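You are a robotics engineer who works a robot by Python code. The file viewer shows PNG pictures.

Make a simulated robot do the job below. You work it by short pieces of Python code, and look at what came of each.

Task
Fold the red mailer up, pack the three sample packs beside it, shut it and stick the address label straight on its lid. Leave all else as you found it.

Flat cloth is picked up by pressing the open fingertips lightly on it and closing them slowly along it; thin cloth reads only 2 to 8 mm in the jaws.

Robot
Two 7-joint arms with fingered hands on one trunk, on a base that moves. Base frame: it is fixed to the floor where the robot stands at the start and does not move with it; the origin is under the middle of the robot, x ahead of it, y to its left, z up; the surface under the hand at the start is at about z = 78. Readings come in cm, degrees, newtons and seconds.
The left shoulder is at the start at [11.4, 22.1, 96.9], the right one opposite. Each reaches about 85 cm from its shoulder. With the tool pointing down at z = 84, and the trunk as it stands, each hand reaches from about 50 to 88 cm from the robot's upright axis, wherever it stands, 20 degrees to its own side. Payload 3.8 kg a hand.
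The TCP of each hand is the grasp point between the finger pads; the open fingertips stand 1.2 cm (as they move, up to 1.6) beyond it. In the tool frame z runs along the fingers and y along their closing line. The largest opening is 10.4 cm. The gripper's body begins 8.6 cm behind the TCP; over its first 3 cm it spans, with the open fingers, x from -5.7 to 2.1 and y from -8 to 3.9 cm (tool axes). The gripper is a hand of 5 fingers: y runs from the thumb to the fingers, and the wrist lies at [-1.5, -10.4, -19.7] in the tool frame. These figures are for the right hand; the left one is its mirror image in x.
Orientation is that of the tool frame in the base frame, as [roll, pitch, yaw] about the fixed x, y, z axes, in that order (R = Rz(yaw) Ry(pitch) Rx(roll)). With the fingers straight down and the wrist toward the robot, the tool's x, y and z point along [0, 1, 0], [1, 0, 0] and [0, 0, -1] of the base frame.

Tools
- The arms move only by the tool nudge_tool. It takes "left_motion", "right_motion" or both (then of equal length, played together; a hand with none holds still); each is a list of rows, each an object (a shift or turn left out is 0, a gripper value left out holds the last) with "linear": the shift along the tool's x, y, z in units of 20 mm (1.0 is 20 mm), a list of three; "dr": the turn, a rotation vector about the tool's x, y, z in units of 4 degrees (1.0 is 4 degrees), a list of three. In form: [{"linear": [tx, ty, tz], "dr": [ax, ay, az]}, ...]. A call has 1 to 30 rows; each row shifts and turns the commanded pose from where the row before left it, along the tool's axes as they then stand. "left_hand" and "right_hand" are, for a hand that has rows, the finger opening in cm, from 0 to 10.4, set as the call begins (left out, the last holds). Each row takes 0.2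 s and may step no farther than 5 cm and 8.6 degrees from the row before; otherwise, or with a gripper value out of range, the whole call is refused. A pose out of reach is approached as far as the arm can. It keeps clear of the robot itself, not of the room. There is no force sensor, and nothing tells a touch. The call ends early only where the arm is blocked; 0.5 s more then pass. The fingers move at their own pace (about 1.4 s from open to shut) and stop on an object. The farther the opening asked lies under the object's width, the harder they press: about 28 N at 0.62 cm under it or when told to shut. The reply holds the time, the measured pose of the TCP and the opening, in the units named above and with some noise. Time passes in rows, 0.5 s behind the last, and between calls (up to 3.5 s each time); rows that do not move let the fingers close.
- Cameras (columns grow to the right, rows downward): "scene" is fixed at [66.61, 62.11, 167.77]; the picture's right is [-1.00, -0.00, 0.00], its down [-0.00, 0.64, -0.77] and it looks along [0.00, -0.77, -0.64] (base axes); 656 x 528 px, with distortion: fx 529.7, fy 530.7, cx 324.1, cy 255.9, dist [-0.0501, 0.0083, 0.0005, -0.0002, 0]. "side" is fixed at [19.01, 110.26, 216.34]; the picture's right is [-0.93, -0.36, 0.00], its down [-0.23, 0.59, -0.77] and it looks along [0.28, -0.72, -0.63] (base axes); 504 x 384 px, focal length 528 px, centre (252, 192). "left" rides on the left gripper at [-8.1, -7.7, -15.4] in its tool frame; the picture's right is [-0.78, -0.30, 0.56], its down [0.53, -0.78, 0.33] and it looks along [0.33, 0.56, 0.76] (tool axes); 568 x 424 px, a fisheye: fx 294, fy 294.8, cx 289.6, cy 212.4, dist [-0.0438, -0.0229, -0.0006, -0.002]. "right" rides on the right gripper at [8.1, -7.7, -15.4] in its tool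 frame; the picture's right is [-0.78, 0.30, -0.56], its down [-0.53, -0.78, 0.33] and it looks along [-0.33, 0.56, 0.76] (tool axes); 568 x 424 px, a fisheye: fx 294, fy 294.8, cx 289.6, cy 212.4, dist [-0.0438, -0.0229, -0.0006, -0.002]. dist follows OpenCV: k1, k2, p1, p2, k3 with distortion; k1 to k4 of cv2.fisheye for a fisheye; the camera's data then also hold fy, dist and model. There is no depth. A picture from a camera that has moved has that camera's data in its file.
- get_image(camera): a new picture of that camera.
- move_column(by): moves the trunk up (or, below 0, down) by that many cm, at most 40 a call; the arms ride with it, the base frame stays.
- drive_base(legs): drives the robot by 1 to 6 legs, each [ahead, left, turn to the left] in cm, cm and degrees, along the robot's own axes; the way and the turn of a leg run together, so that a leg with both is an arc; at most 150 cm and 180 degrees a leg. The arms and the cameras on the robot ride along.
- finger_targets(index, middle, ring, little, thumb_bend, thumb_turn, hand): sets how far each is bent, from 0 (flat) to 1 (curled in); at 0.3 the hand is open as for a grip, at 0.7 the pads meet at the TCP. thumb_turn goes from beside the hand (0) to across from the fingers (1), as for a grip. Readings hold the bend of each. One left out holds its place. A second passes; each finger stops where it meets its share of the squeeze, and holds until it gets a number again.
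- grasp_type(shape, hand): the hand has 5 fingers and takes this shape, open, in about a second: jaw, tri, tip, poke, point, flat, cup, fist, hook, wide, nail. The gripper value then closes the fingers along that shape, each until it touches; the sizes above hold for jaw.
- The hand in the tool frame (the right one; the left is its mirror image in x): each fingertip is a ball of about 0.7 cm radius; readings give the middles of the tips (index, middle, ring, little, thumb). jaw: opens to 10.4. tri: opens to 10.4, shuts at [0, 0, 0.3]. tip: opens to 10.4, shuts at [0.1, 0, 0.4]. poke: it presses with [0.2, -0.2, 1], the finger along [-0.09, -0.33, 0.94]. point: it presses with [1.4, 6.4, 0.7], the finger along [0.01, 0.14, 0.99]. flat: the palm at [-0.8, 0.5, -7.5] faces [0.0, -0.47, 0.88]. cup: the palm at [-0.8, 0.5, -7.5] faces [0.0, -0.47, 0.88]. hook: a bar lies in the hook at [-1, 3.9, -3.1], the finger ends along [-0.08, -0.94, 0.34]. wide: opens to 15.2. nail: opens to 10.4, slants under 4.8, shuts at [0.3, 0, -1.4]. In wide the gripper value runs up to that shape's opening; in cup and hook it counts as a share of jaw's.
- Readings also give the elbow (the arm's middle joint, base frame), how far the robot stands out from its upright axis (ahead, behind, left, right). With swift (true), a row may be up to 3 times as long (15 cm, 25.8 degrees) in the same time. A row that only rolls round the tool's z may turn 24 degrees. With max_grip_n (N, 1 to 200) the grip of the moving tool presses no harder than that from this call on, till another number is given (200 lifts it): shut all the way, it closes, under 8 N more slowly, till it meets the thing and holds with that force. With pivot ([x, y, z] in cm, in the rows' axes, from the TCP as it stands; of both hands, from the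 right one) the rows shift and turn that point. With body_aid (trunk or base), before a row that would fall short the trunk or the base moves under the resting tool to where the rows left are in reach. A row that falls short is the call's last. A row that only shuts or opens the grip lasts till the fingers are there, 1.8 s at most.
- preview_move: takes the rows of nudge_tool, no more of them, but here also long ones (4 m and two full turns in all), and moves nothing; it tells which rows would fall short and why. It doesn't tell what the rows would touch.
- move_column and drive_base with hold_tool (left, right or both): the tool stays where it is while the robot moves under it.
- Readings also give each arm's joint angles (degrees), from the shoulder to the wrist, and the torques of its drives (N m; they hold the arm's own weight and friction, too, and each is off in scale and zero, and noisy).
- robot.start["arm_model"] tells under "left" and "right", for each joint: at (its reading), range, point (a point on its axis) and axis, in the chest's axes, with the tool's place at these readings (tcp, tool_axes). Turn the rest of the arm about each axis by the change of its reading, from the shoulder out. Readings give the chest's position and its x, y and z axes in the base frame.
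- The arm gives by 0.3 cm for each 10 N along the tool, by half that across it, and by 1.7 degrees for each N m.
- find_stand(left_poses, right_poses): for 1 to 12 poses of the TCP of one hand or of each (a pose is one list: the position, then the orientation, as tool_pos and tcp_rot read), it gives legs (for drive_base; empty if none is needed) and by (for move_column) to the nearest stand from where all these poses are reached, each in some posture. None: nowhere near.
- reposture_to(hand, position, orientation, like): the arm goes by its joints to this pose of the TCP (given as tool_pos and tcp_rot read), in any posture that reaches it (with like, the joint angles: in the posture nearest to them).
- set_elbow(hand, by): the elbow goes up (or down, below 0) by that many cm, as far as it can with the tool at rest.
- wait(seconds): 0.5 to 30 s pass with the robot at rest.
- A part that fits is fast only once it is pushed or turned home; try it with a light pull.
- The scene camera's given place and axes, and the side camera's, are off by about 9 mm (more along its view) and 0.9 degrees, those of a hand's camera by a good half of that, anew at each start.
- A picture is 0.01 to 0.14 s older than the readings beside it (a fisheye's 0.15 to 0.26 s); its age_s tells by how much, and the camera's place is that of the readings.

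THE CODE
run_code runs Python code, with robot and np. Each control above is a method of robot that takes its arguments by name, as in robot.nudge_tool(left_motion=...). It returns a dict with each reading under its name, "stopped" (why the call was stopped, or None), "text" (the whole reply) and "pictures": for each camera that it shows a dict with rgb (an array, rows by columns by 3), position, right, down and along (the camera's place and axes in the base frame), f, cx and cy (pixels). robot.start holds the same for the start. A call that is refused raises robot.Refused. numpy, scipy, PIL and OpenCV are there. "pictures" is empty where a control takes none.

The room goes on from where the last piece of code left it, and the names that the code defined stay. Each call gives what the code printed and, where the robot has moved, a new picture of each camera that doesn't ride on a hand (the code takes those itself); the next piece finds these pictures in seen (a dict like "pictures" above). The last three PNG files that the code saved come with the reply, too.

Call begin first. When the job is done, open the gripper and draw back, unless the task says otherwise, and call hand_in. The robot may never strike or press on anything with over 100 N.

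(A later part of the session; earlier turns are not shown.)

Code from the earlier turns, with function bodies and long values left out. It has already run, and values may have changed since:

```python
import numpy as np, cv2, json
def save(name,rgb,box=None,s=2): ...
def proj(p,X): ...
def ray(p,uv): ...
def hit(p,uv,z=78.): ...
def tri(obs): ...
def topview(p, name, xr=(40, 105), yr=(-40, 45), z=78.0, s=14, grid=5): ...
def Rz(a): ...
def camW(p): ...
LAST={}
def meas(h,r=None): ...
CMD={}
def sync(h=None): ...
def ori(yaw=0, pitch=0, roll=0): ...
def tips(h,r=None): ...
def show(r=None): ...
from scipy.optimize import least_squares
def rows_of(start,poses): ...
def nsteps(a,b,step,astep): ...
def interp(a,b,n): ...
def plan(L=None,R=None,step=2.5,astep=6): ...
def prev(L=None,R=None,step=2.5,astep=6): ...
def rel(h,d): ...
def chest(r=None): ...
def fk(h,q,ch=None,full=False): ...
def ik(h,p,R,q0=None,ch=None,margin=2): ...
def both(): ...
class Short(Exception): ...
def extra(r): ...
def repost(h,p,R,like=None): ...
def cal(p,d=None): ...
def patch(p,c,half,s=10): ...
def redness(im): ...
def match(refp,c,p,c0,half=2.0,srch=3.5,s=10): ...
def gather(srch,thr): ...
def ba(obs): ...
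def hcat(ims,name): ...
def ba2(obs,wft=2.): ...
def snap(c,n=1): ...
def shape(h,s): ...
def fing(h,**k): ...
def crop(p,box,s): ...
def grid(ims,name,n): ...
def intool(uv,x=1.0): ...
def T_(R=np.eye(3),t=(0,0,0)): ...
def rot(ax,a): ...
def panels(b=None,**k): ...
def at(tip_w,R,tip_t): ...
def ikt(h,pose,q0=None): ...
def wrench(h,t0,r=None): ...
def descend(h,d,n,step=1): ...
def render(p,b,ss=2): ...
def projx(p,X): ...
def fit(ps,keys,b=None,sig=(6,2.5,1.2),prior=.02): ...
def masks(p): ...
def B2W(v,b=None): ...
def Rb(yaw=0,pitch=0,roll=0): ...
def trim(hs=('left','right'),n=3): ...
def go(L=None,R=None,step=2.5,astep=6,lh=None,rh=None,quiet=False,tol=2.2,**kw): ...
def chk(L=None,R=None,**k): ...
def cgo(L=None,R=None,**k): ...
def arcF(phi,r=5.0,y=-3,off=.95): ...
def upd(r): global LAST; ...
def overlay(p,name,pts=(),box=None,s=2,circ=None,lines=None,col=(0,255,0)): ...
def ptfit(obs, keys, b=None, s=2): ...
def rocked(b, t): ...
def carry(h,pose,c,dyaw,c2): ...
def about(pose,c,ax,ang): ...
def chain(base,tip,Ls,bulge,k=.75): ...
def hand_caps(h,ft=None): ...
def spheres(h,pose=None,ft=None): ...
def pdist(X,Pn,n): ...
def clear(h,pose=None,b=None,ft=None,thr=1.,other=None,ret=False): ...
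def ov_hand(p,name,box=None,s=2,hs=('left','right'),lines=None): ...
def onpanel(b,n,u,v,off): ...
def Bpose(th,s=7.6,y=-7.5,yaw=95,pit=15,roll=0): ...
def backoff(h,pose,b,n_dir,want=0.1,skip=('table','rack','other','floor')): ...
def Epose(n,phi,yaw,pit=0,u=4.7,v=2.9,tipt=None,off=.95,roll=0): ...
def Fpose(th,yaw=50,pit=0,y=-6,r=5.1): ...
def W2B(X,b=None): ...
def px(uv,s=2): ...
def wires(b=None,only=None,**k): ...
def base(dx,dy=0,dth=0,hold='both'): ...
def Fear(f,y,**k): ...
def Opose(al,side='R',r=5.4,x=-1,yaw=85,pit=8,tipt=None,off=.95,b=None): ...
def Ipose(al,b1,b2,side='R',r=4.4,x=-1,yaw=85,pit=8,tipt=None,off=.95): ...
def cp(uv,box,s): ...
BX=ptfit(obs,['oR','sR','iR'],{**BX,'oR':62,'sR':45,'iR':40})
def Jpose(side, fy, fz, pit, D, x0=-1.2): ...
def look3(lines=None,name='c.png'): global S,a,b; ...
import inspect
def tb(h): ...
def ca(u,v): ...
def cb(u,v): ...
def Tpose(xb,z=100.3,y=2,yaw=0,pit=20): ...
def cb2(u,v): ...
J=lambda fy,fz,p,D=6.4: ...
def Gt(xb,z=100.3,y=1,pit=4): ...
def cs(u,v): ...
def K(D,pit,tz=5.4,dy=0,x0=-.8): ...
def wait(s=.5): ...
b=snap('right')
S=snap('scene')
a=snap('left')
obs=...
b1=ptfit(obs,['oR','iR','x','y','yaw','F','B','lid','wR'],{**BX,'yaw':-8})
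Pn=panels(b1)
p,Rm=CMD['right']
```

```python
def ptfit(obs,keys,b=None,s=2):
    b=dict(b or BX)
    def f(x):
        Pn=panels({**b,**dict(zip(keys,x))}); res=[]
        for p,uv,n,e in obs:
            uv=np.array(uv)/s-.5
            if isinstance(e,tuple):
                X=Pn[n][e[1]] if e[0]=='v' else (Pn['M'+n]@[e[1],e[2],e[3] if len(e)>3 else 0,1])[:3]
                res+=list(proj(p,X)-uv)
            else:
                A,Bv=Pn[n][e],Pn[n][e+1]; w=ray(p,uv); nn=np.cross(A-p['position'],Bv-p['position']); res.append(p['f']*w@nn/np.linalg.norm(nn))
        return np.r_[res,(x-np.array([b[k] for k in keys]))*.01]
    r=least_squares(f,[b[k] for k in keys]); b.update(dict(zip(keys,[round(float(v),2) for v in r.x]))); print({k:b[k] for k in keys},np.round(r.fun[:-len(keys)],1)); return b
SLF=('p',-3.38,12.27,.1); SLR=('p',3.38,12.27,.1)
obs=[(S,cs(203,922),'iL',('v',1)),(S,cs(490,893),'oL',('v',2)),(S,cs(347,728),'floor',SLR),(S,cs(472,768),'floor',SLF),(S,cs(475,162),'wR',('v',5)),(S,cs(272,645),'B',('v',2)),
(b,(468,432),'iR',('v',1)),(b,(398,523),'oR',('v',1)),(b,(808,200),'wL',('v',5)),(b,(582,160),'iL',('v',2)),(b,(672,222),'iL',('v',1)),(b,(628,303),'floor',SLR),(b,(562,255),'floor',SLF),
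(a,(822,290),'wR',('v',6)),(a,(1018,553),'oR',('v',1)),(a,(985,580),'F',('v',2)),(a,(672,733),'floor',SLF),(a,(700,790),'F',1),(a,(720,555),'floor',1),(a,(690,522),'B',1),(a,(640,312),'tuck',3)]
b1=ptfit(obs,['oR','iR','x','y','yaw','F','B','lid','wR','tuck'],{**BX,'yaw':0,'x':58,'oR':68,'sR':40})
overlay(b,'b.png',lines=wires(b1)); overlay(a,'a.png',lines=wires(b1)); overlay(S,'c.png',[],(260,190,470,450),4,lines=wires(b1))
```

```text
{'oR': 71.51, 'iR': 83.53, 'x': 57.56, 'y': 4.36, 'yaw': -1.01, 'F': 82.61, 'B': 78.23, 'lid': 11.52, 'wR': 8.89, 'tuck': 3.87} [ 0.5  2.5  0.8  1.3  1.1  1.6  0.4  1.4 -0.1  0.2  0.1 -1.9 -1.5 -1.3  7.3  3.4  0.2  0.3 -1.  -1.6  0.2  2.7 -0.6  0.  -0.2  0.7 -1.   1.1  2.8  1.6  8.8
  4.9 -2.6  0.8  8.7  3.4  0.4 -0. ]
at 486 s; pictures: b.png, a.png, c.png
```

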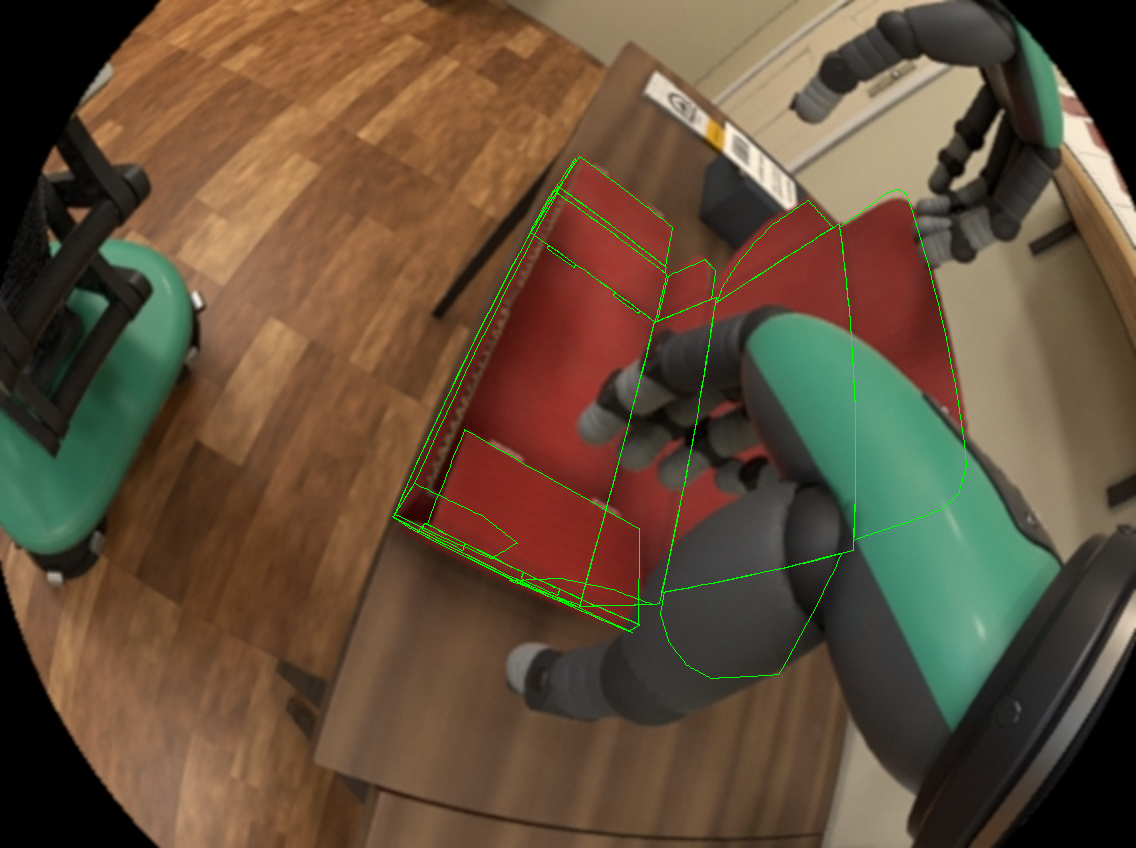

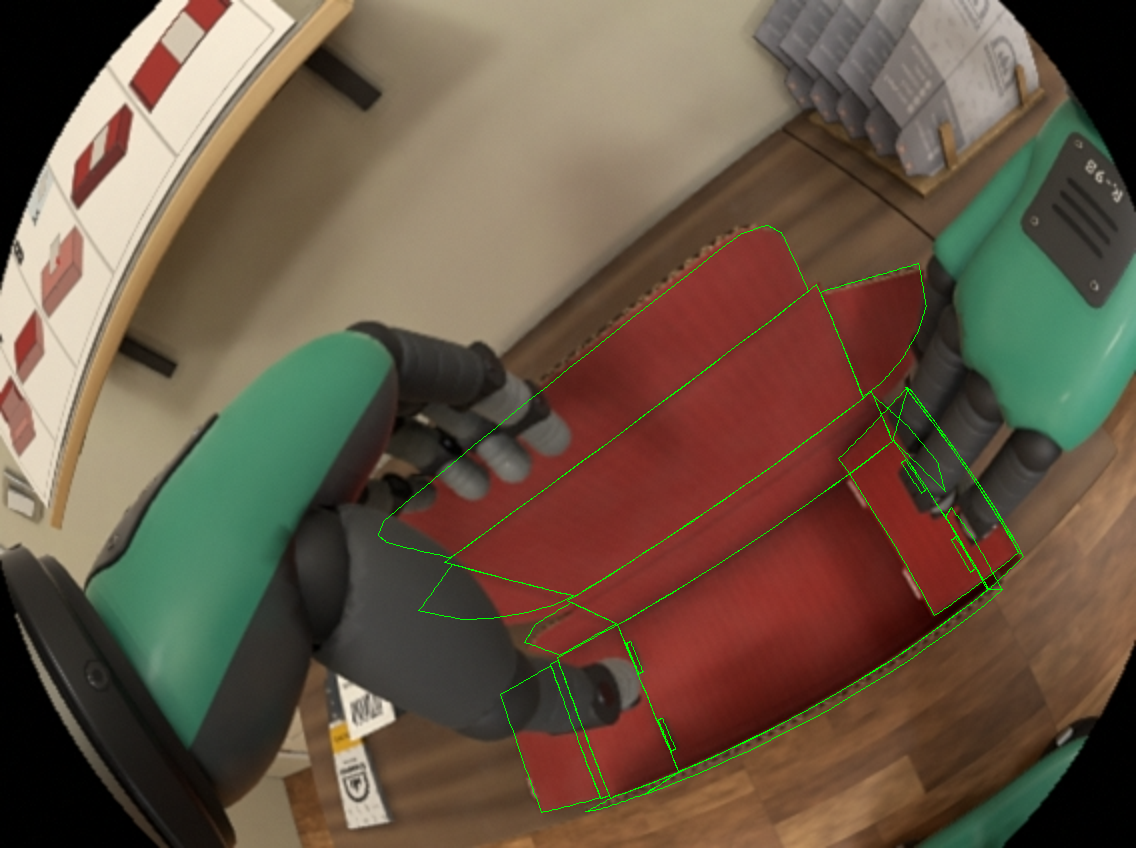

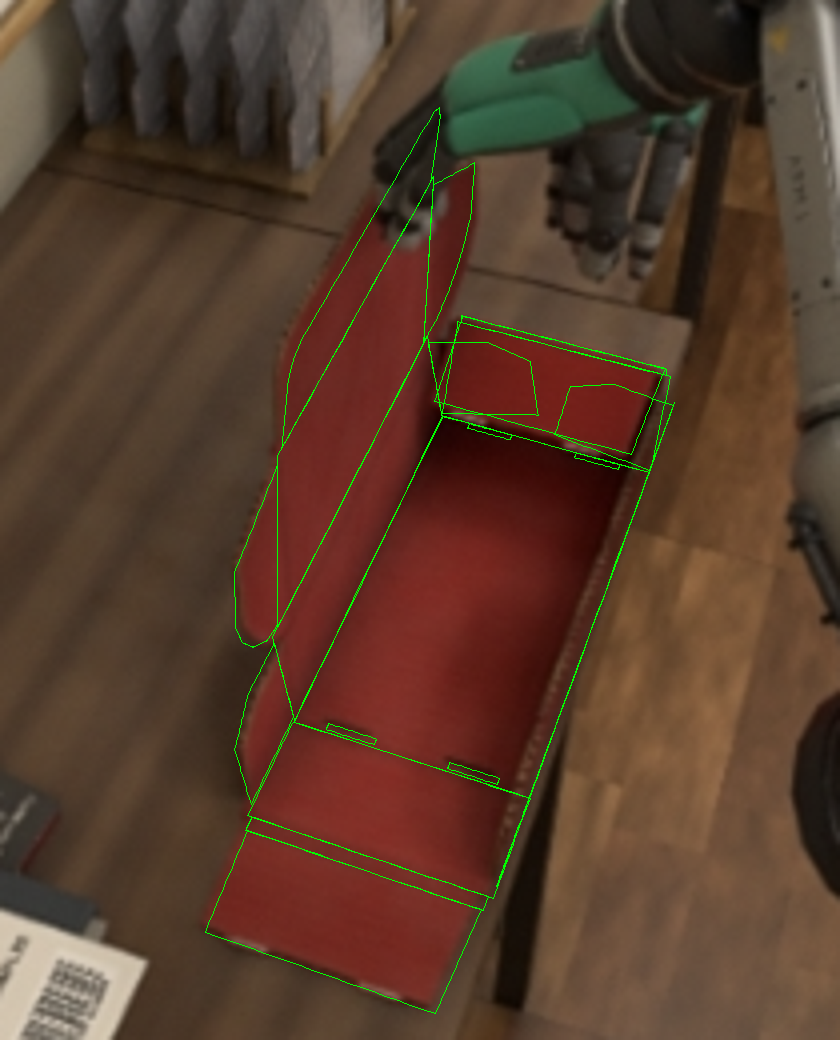

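```python
BX.update(b1); BX.update(F=86,B=82,lid=7)
path=[(B2W([-4,-22,94]),Rb(60,10)),(B2W([-3,-23,87]),Rb(10,42))]
for p in path: print(clear('right',p))
prev(R=path)
```

```text
{}
{}
every row is in reach
right fingertips at the last pose, as now bent (base frame): [[47.6, -36.5, 89.5], [47.3, -38.1, 89.5], [46.7, -39.7, 89.8], [45.7, -41.1, 90.9], [41.3, -35.9, 83.9]]
at 486 s; pictures: scene, side
```

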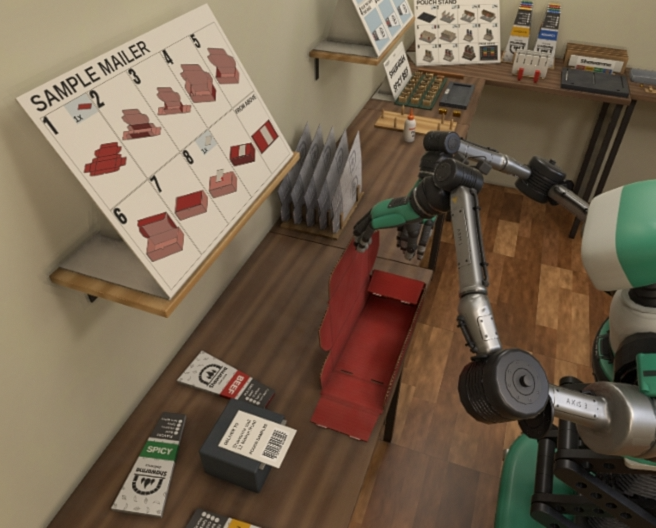

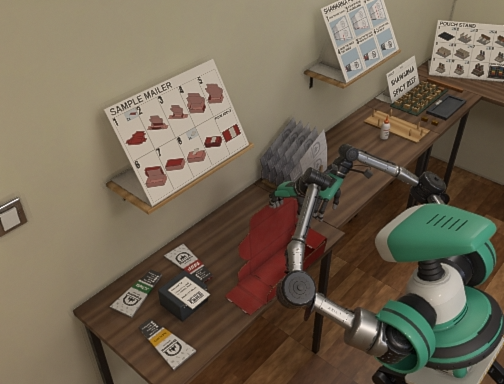

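```python
path=[(B2W([-4,-22,94]),Rb(60,10)),(B2W([-1,-21.5,85]),Rb(4,45))]
print(clear('right',path[-1]))
go(R=path); wait()
b=snap('right'); print(W2B(b['position'])); overlay(b,'b.png',lines=wires(BX))
c=proj(b,B2W([-6.3,-12,83])); print(c)
bx=(int(c[0])-90,int(c[1])-70,int(c[0])+90,int(c[1])+80)
save('a.png',b['rgb'],bx,7); print(bx)
```

```text
{}
left [ 57.84   4.77 104.25]  err [ 0.16 -0.    0.05] ang 0.2 gap 7.09 q [132.4, 26.6, -71.4, 86.8, 74.7, -96.4, 53.0]
right [ 55.89 -17.14  84.88]  err [-0.29 -0.02 -0.12] ang 0.3 gap 7.0 q [86.1, 71.6, -75.5, 139.6, -4.0, -64.0, 86.7]
[-16.91 -14.91  90.36]
[102.04 240.8 ]
(12, 170, 192, 320)
at 490 s; pictures: scene, side, b.png, a.png
```

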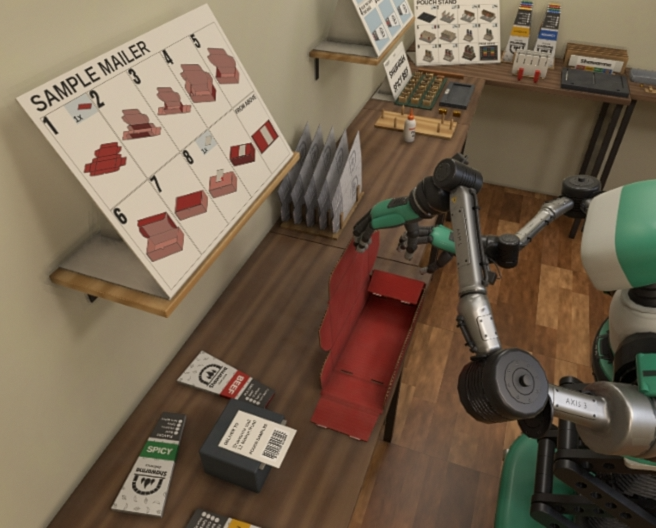

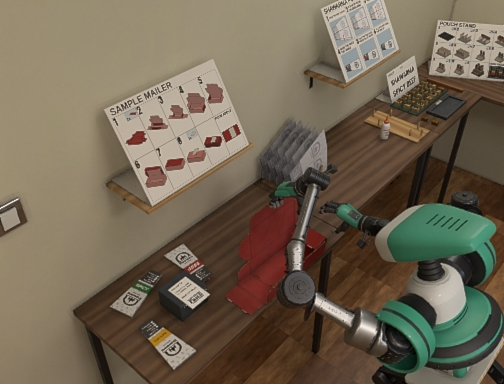

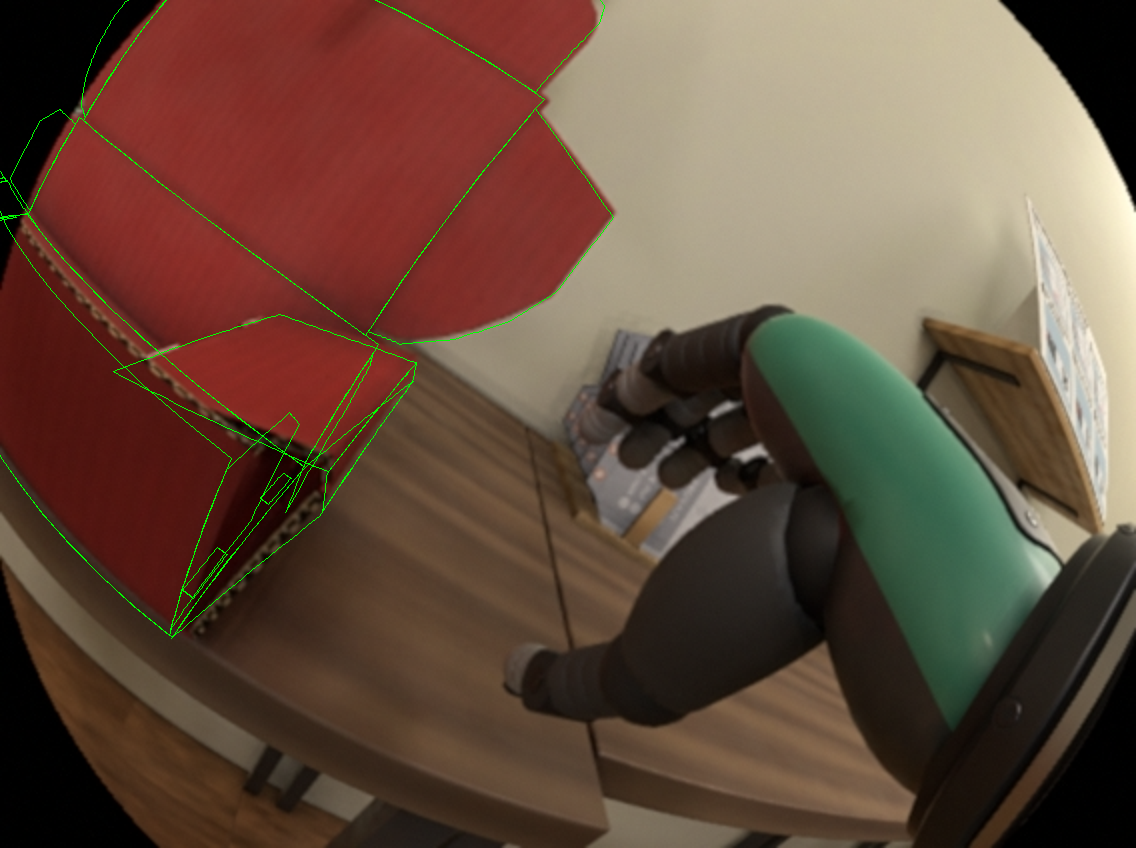

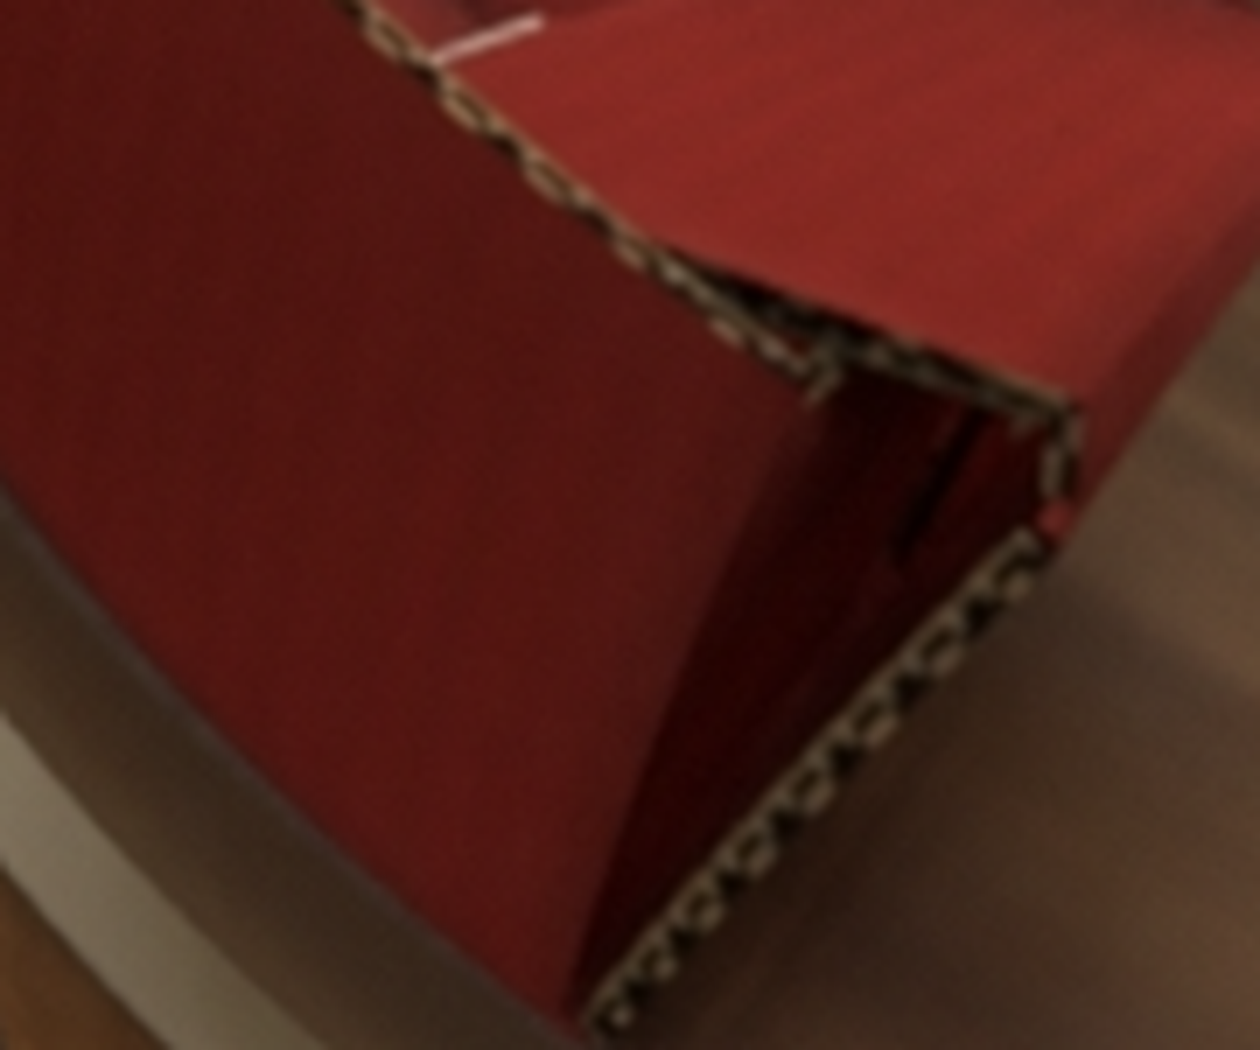

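```python
def hx(p,uv,xb):
    o=W2B(p['position']); w=rot('z',-BX['yaw'])@ray(p,uv); t=(xb-o[0])/w[0]; return (o+t*w).round(2)
z7=lambda u,v:(u/7+12-.5,v/7+170-.5)
for n,uv,xb in [('o bot',(605,1020),-6.55),('o top',(1035,550),-6.55),('s bot',(1057,505),-6.2),('s top',(1062,425),-6.2),('i0',(1040,410),-6.15),('i1',(830,345),-6.1),('i2',(690,275),-6.05),('Ftop',(825,385),-6.7),('Ftop2',(440,80),-6.7),('Fbot',(570,1020),-6.6)]:
    print(n,hx(b,z7(*uv),xb))
print(hit(b,z7(570,1025),78.0),W2B(hit(b,z7(570,1025),78.0)),W2B(hit(b,z7(605,1025),78.15)),W2B(hit(b,z7(20,510),78.0)))
```

```text
o bot [ -6.55 -13.21  79.07]
o top [ -6.55 -14.44  84.58]
s bot [ -6.2  -14.4   84.72]
s top [ -6.2  -14.19  85.17]
i0 [ -6.15 -14.03  85.14]
i1 [ -6.1  -12.71  84.65]
i2 [ -6.05 -11.67  84.41]
Ftop [ -6.7  -12.91  84.74]
Ftop2 [-6.7  -9.71 84.69]
Fbot [ -6.6  -12.96  78.87]
[51.47 -8.38 78.  ] [ -5.87 -12.84  78.  ] [ -5.75 -13.1   78.15] [-6.03 -6.   78.  ]
at 490 s; pictures: none, as the robot has not moved
```

```python
go(R=[(B2W([-3,-23,93]),Rb(50,40)),(B2W([-1.5,-23,92]),Rb(90,45))])
res={}
for bnd in (.3,.45,.6,.75):
    fing('right',index=bnd,middle=bnd,ring=bnd,little=bnd,thumb_bend=.3); wait(.7); print(bnd,LAST['right_fingertips'])
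shape('right','hook'); wait(.7); print(LAST['right_bend'],LAST['right_fingertips'])
b=snap('right'); ov_hand(b,'b.png',hs=('right',)); a=snap('left'); ov_hand(a,'a.png',hs=('right',))
```

```text
left [ 57.83   4.77 104.25]  err [ 0.15 -0.01  0.05] ang 0.2 gap 7.09 q [132.1, 26.7, -71.5, 87.0, 74.6, -96.2, 53.1]
right [ 55.47 -18.64  91.84]  err [-0.18 -0.03 -0.16] ang 0.0 gap 7.0 q [89.1, 58.4, -55.1, 78.9, 153.8, -76.1, -74.8]
0.3 [[0.58, 5.89, 0.27], [-1.06, 5.92, 0.41], [-2.78, 6.0, 0.12], [-4.27, 5.65, -1.91], [-0.38, -5.93, 0.11]]
0.45 [[0.6, 3.98, 0.4], [-1.14, 4.0, 0.41], [-2.79, 4.01, 0.02], [-4.22, 4.2, -1.19], [-0.38, -5.93, 0.11]]
0.6 [[0.62, 2.04, 0.31], [-1.08, 1.99, 0.37], [-2.62, 2.01, 0.06], [-4.19, 2.38, -1.13], [-0.38, -5.93, 0.11]]
0.75 [[0.49, -0.4, -0.43], [-1.02, -0.28, -0.51], [-2.59, -0.35, -0.83], [-3.76, 0.0, -1.9], [-0.38, -5.93, 0.11]]
[0.6, 0.52, 0.57, 0.68, 0.76, 0.14] [[0.85, 3.36, -1.69], [-1.1, 3.71, -1.02], [-2.77, 3.2, -1.47], [-4.68, 2.06, -3.2], [4.9, 4.79, -4.2]]
at 504 s; pictures: scene, side, b.png, a.png
```

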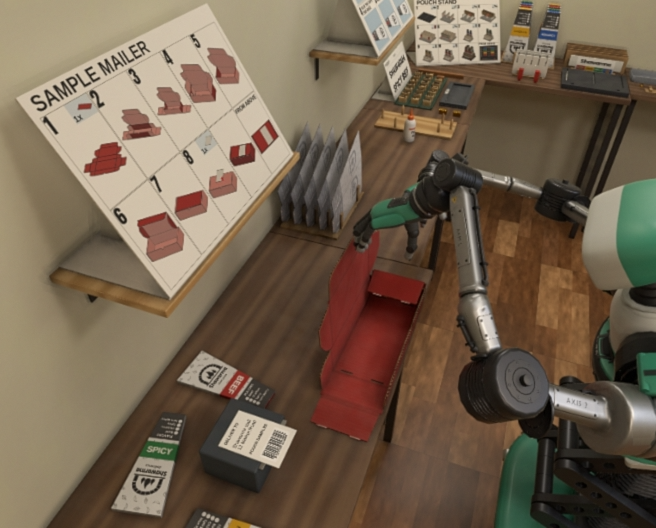

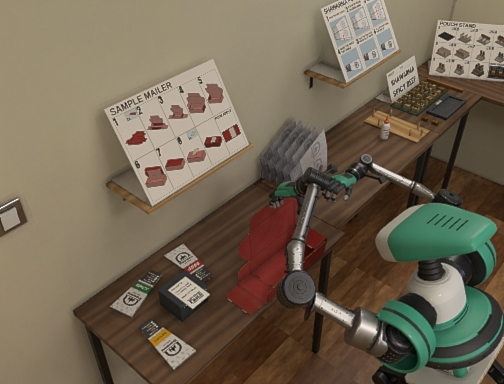

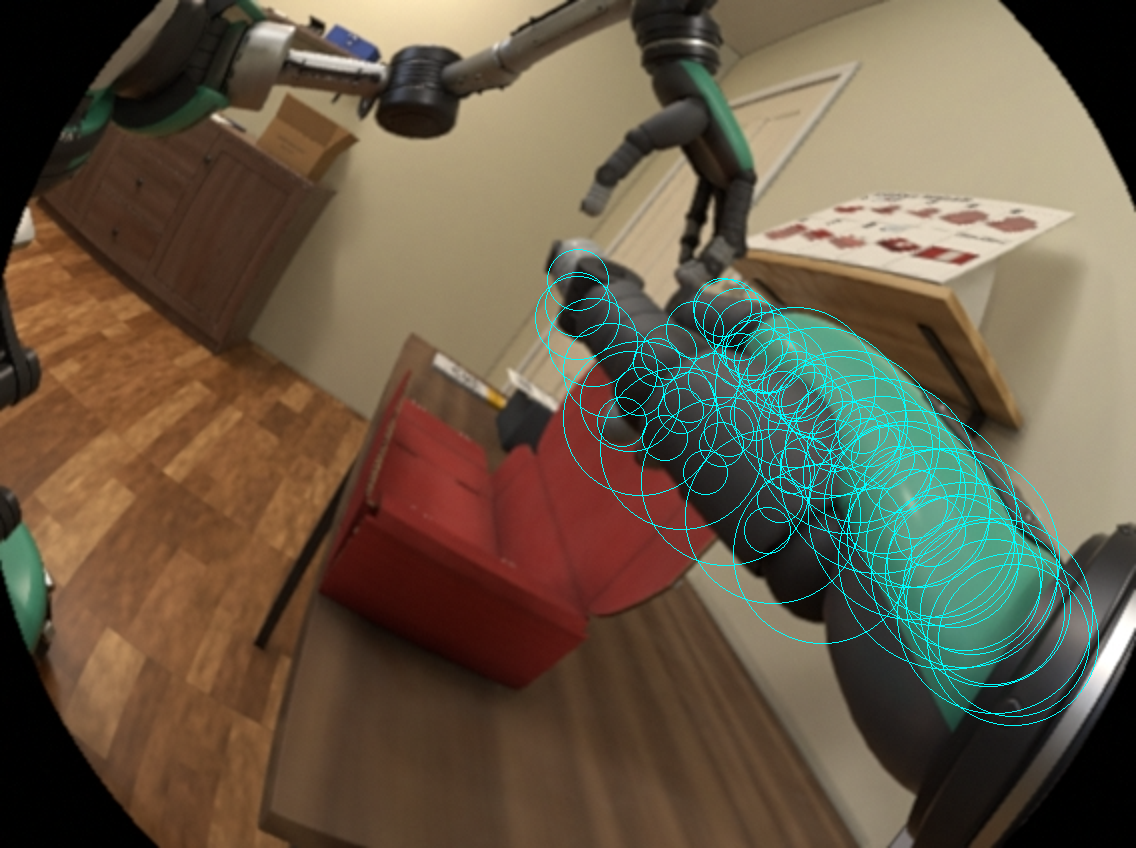

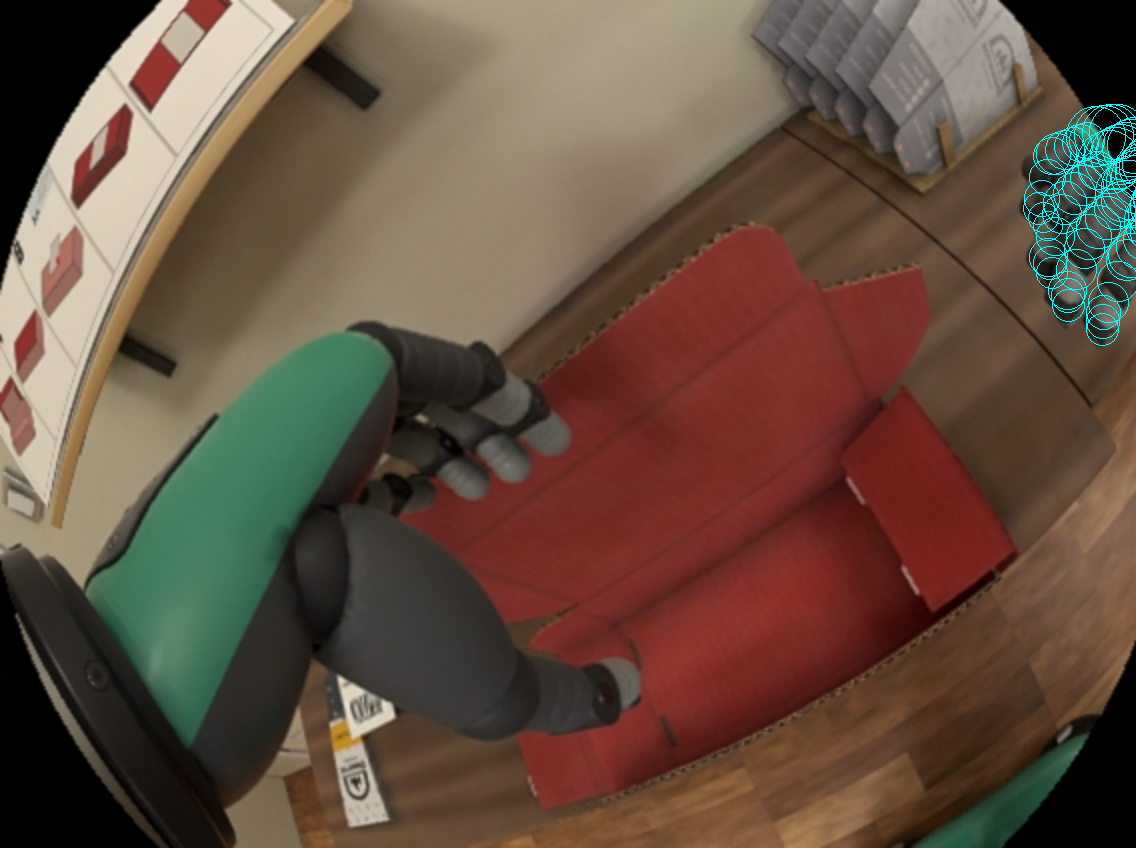

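```python
shape('right','jaw')
fing('right',index=0,middle=0,ring=0,little=0,thumb_bend=.7,thumb_turn=1); wait(1); print(LAST['right_fingertips'])
TH={}
for tb_ in (.8,.9,1.):
    fing('right',thumb_bend=tb_); wait(.5); TH[tb_]=LAST['right_fingertips']; print(tb_,LAST['right_fingertips'][4])
b=snap('right'); overlay(b,'b.png'); ov_hand(b,'a.png',hs=('right',))
for c in hand_caps('right'): print(c[3],c[0].round(1),c[1].round(1),c[2])
```

```text
[[1.2, 9.58, -2.53], [-1.08, 10.69, -2.0], [-3.15, 9.71, -2.33], [-5.3, 7.29, -3.33], [-0.13, -1.95, 0.56]]
0.8 [0.32, 0.25, 0.01]
0.9 [1.97, 2.29, -1.71]
1.0 [3.38, 3.83, -4.23]
idx1 [ 1.   1.8 -8.3] [ 1.1  6.3 -6.4] 0.95
idx2 [ 1.1  6.3 -6.4] [ 1.2  8.4 -4.4] 0.85
idx3 [ 1.2  8.4 -4.4] [ 1.2  9.6 -2.5] 0.75
palm [  0.4  -3.6 -12. ] [ 1.   1.1 -8.7] 1.65
mid1 [-1.1  2.4 -7.9] [-1.1  6.5 -5. ] 0.95
mid2 [-1.1  6.5 -5. ] [-1.1  8.9 -3.3] 0.85
mid3 [-1.1  8.9 -3.3] [-1.1 10.7 -2. ] 0.75
palm [ -1.2  -3.6 -12. ] [-1.1  1.7 -8.3] 1.65
ring1 [-3.1  1.9 -8.2] [-3.1  6.3 -6.1] 0.95
ring2 [-3.1  6.3 -6.1] [-3.1  8.4 -4.1] 0.85
ring3 [-3.1  8.4 -4.1] [-3.2  9.7 -2.3] 0.75
palm [ -2.7  -3.6 -12. ] [-3.1  1.2 -8.6] 1.65
lit1 [-4.8  0.5 -9. ] [-5.1  5.3 -8.1] 0.95
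lit2 [-5.1  5.3 -8.1] [-5.3  7.2 -5.9] 0.85
lit3 [-5.3  7.2 -5.9] [-5.5  7.7 -3.8] 0.75
palm [ -4.   -3.6 -12. ] [-4.8 -0.2 -9.5] 1.65
th1 [ 0.6 -2.6 -9.4] [ 3.2 -1.5 -5.9] 1.5
th2 [ 3.2 -1.5 -5.9] [ 4.   1.6 -4.1] 1.0
th3 [ 4.   1.6 -4.1] [ 3.4  3.8 -4.2] 0.8
wrist [ -1.5  -6.8 -15. ] [ -1.5  -8.5 -17.2] 3.3
wristj [ -1.5 -10.4 -19.7] [ -1.5 -10.5 -19.8] 4.6
cam [ -1.5  -9.  -17.5] [  8.1  -8.2 -16. ] 0.7
cam [  8.3  -8.2 -16. ] [  8.4  -8.3 -16.1] 2
at 512 s; pictures: scene, side, b.png, a.png
```

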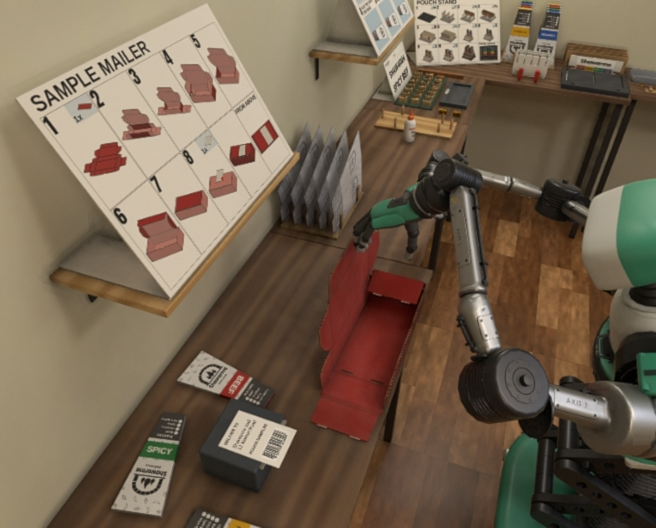

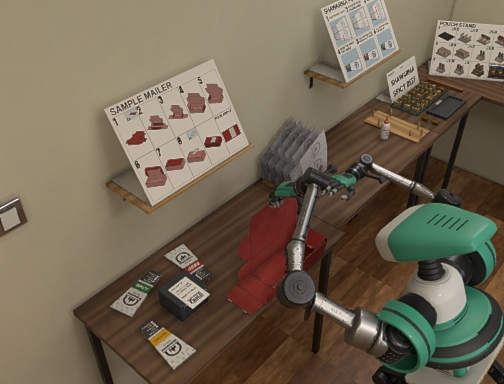

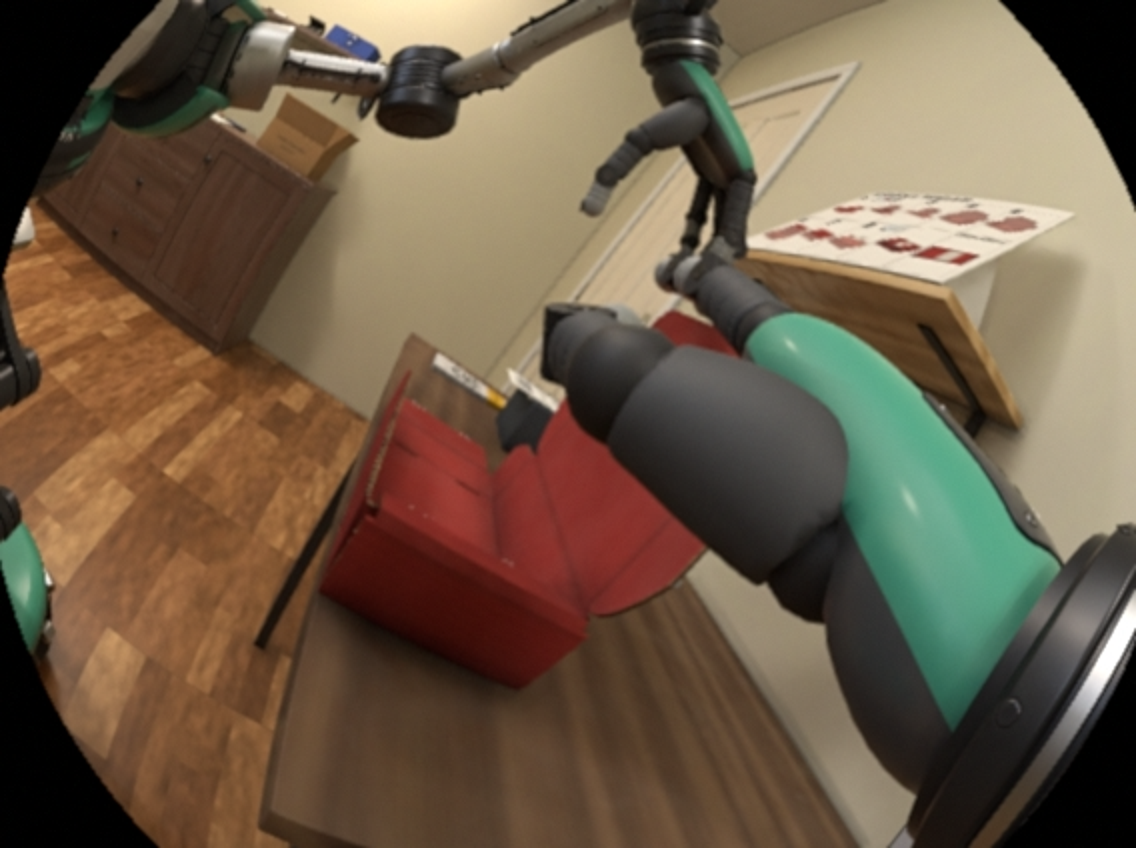

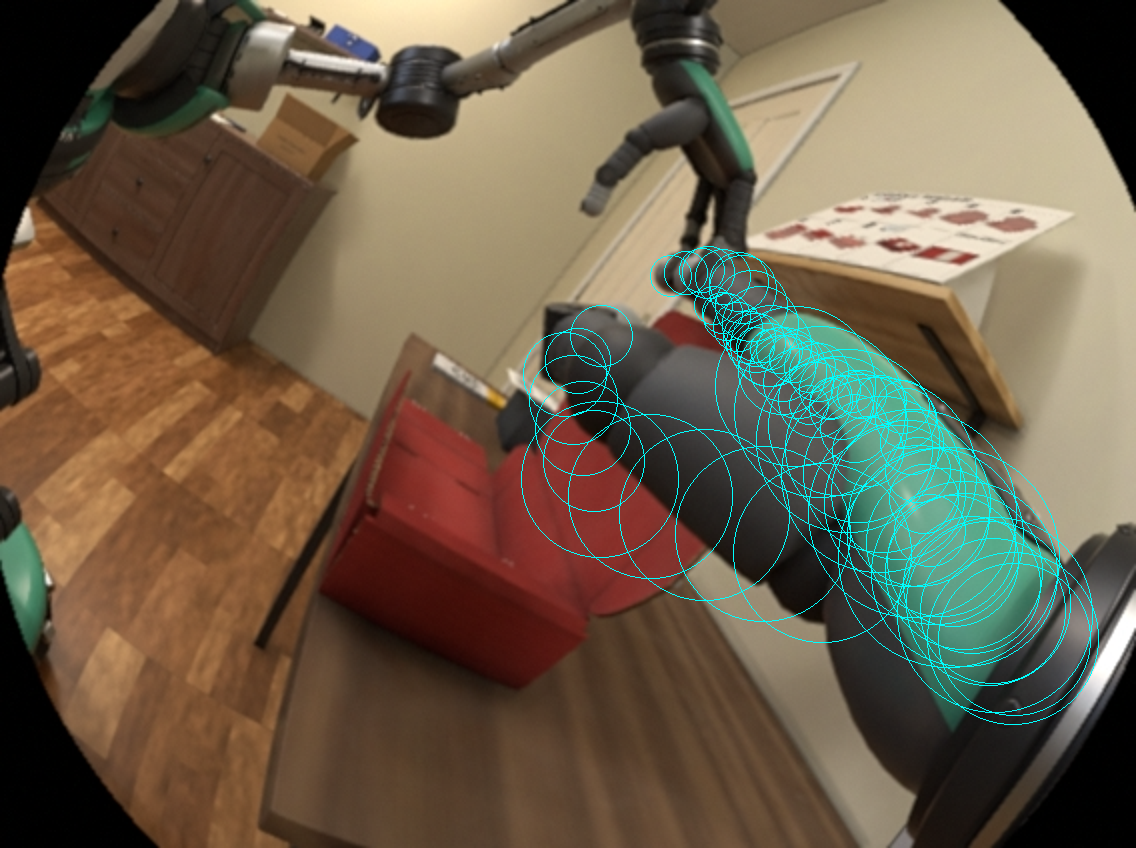

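```python
src=inspect.getsource(panels)
src=src.replace("[(-6.5,-12.6),(6.5,-12.6),(6.5,12.6),(-6.5,12.6)]","[(-6.5,-YS),(6.5,-YS),(6.5,YS),(-6.5,YS)]").replace("(0,12.6*s),90*s,b['o'+n]","(0,YS*s),90*s,b['o'+n]").replace("(6.4,-6.55),(6.4,6.55)","(HO,-6.55),(HO,6.55)").replace("child(O,(6.4,0)","child(O,(HO,0)").replace("(.85,-6.3),(.85,6.3)","(SP,-6.3),(SP,6.3)").replace("child(Sp,(.85,0)","child(Sp,(SP,0)")
YS,HO,SP=12.85,6.3,.68
PANELS_SRC=src; exec(src)
S=snap('scene'); a=snap('left')
overlay(a,'a.png'); overlay(b,'b.png'); overlay(S,'c.png',[],(260,190,470,450),4)
```

```text
at 512 s; pictures: a.png, b.png, c.png
```

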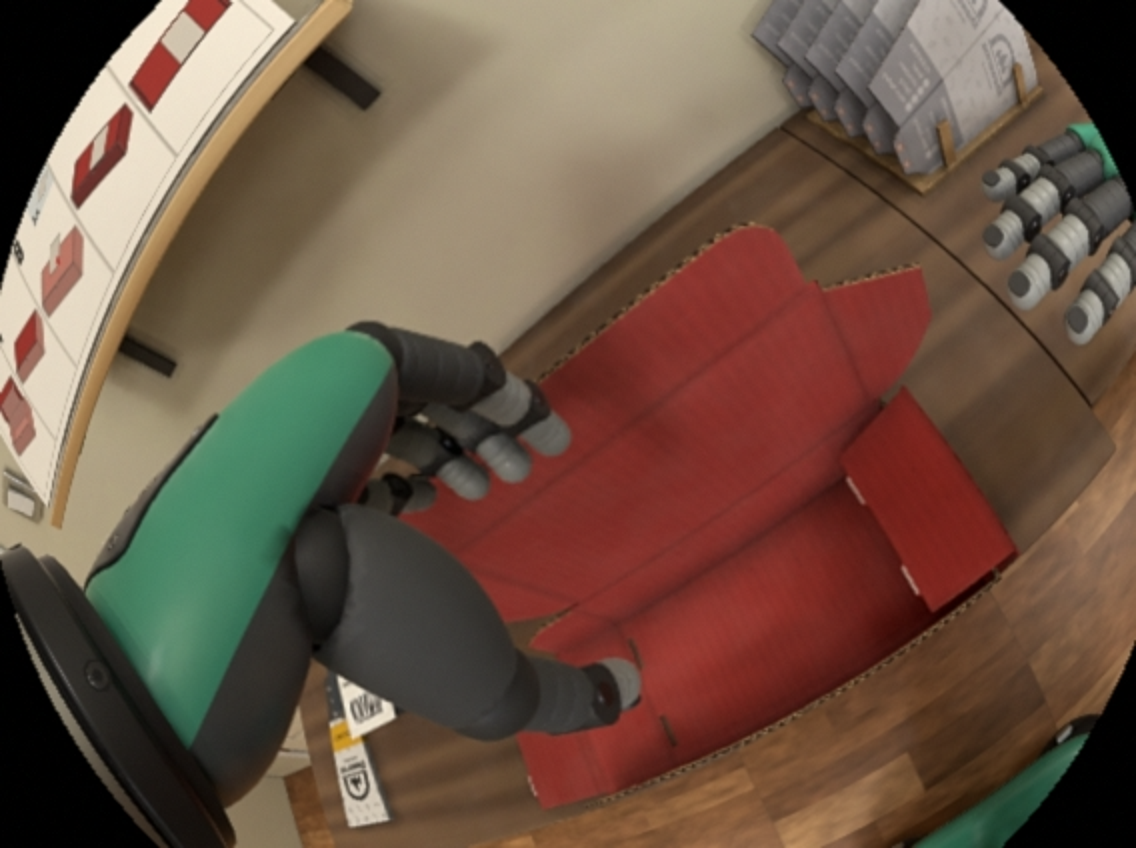

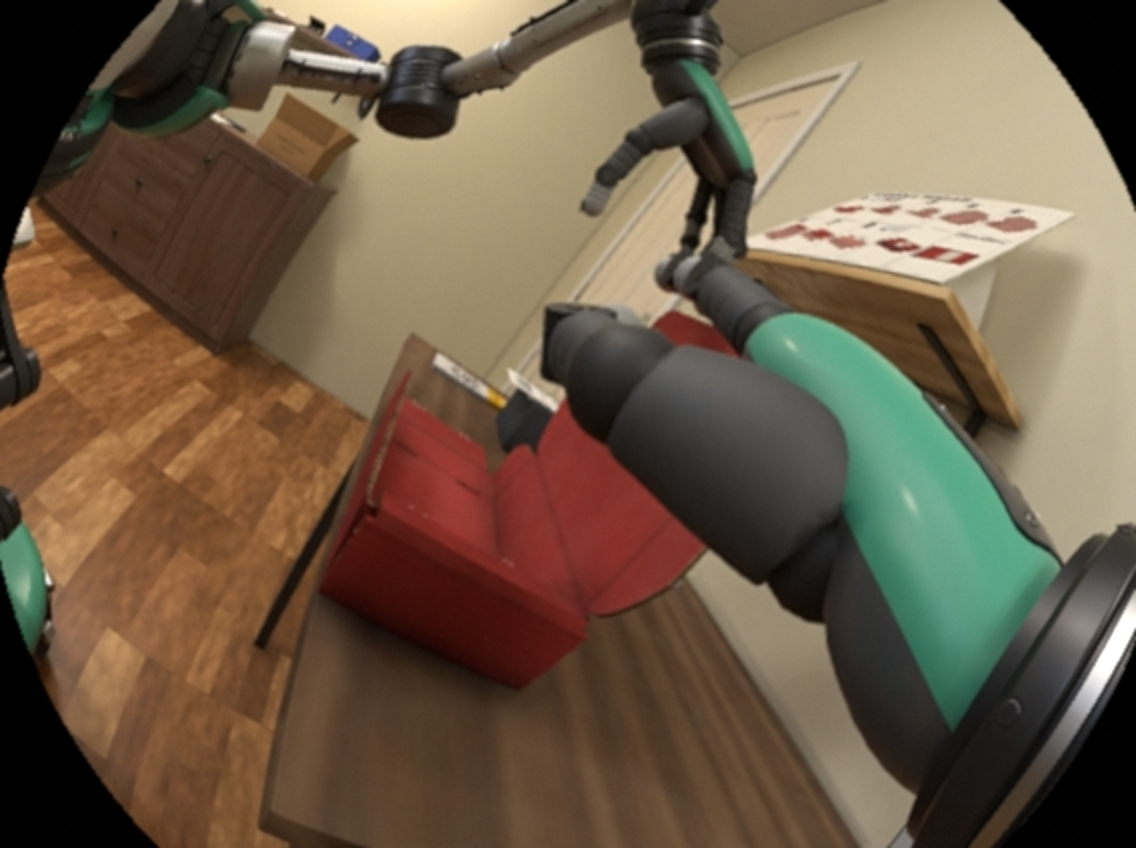

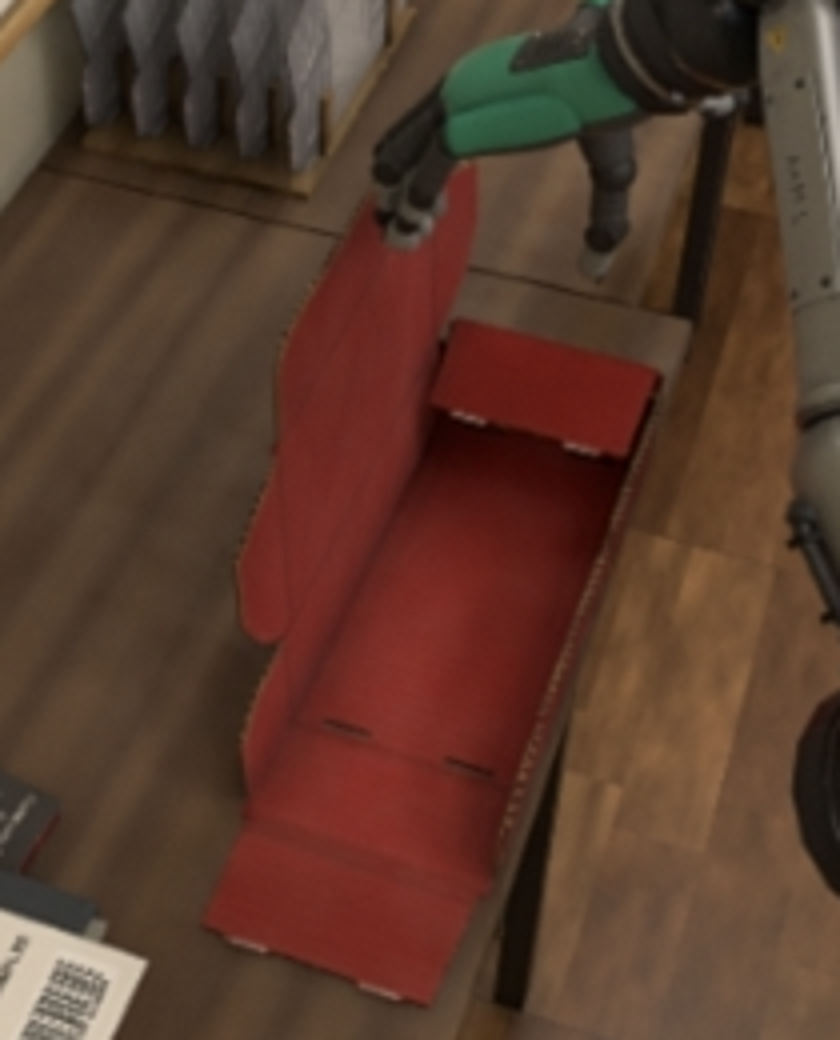

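```python
obs=[(S,cs(203,924),'iL',('v',1)),(S,cs(430,1008),'iL',('v',2)),(S,cs(490,893),'oL',('v',2)),(S,cs(347,728),'floor',SLR),(S,cs(470,768),'floor',SLF),(S,cs(475,162),'wR',('v',5)),(S,cs(277,645),'B',('v',2)),(S,cs(432,405),'iR',('v',2)),(S,cs(628,455),'iR',('v',1)),
(b,(320,592),'floor',('p',-6.55,-13.,-.13)),(b,(518,689),'floor',('p',6.55,-13.,-.13)),(b,(373,517),'oR',('p',6.3,-6.55,-.13)),(b,(587,636),'oR',('p',6.3,6.55,-.13)),(b,(370,505),'F',('v',2)),(b,(406,398),'iL',('v',2)),(b,(484,448),'iL',('v',1)),(b,(537,458),'B',('v',2)),(b,(492,482),'floor',('p',6.4,12.7,.13)),
(a,(820,290),'wR',('v',6)),(a,(921,268),'wR',('v',5)),(a,(1018,553),'oR',('v',1)),(a,(669,731),'floor',SLF),(a,(700,765),'F',1),(a,(720,558),'floor',1),(a,(690,523),'B',1),(a,(640,315),'tuck',3),(a,(843,460),'iR',('v',2)),(a,(931,610),'iR',('v',1)),(a,(541,808),'iL',('v',2)),(a,(577,605),'B',('v',2))]
b1=ptfit(obs,['oR','iR','x','y','yaw','F','B','lid','wR','tuck'],{**BX,'sR':38})
b2=ptfit(obs,['oR','iR','x','y','yaw','F','B','lid','wR','tuck','z','roll','pitch'],b1)
overlay(b,'b.png',lines=wires(b1)); overlay(a,'a.png',lines=wires(b1)); overlay(S,'c.png',[],(260,190,470,450),4,lines=wires(b1))
```

```text
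{'oR': 77.67, 'iR': 88.54, 'x': 57.83, 'y': 4.28, 'yaw': -0.63, 'F': 87.33, 'B': 83.17, 'lid': 5.63, 'wR': 12.59, 'tuck': 6.82} [ 0.2  1.6  1.1  0.7  0.   1.2  0.3  1.1  0.1  0.7  1.3  0.2  0.5 -1.8 -1.   2.  -1.   2.6 -0.9  1.   0.8  2.  -2.6  1.7  0.7  1.4 -0.3 -2.8 -3.6 -1.3 -0.4
  1.2  0.6 -0.2  0.6  9.9 -0.2 -0.1  0.7 -1.2 -0.4  0.2 -0.9  0.3  2.1  0.2  1.3 -0.  -2.3 -0.3  0.9  0.6  0.9  1.5 -4.2 -0.3]
{'oR': 77.57, 'iR': 88.91, 'x': 57.81, 'y': 4.3, 'yaw': -0.59, 'F': 87.37, 'B': 83.27, 'lid': 5.76, 'wR': 12.63, 'tuck': 7.16, 'z': 78.27, 'roll': 0.19, 'pitch': 0.09} [ 0.3  1.1  1.3  0.2  0.3  0.7  0.4  0.7  0.3  0.3  1.5 -0.1  0.7 -2.3 -0.9  1.7 -0.9  2.3 -0.6  0.2  1.   1.5 -2.2  1.   1.1  1.   0.2 -3.5 -3.2 -2.2 -0.
  0.4  1.  -1.   0.9  9.2  0.2 -0.6  1.1 -1.6 -0.1 -0.  -1.4  0.6  2.   0.   1.1 -0.  -2.3 -0.5  1.1  0.5  0.1  1.9 -4.8 -0.3]
at 512 s; pictures: b.png, a.png, c.png
```

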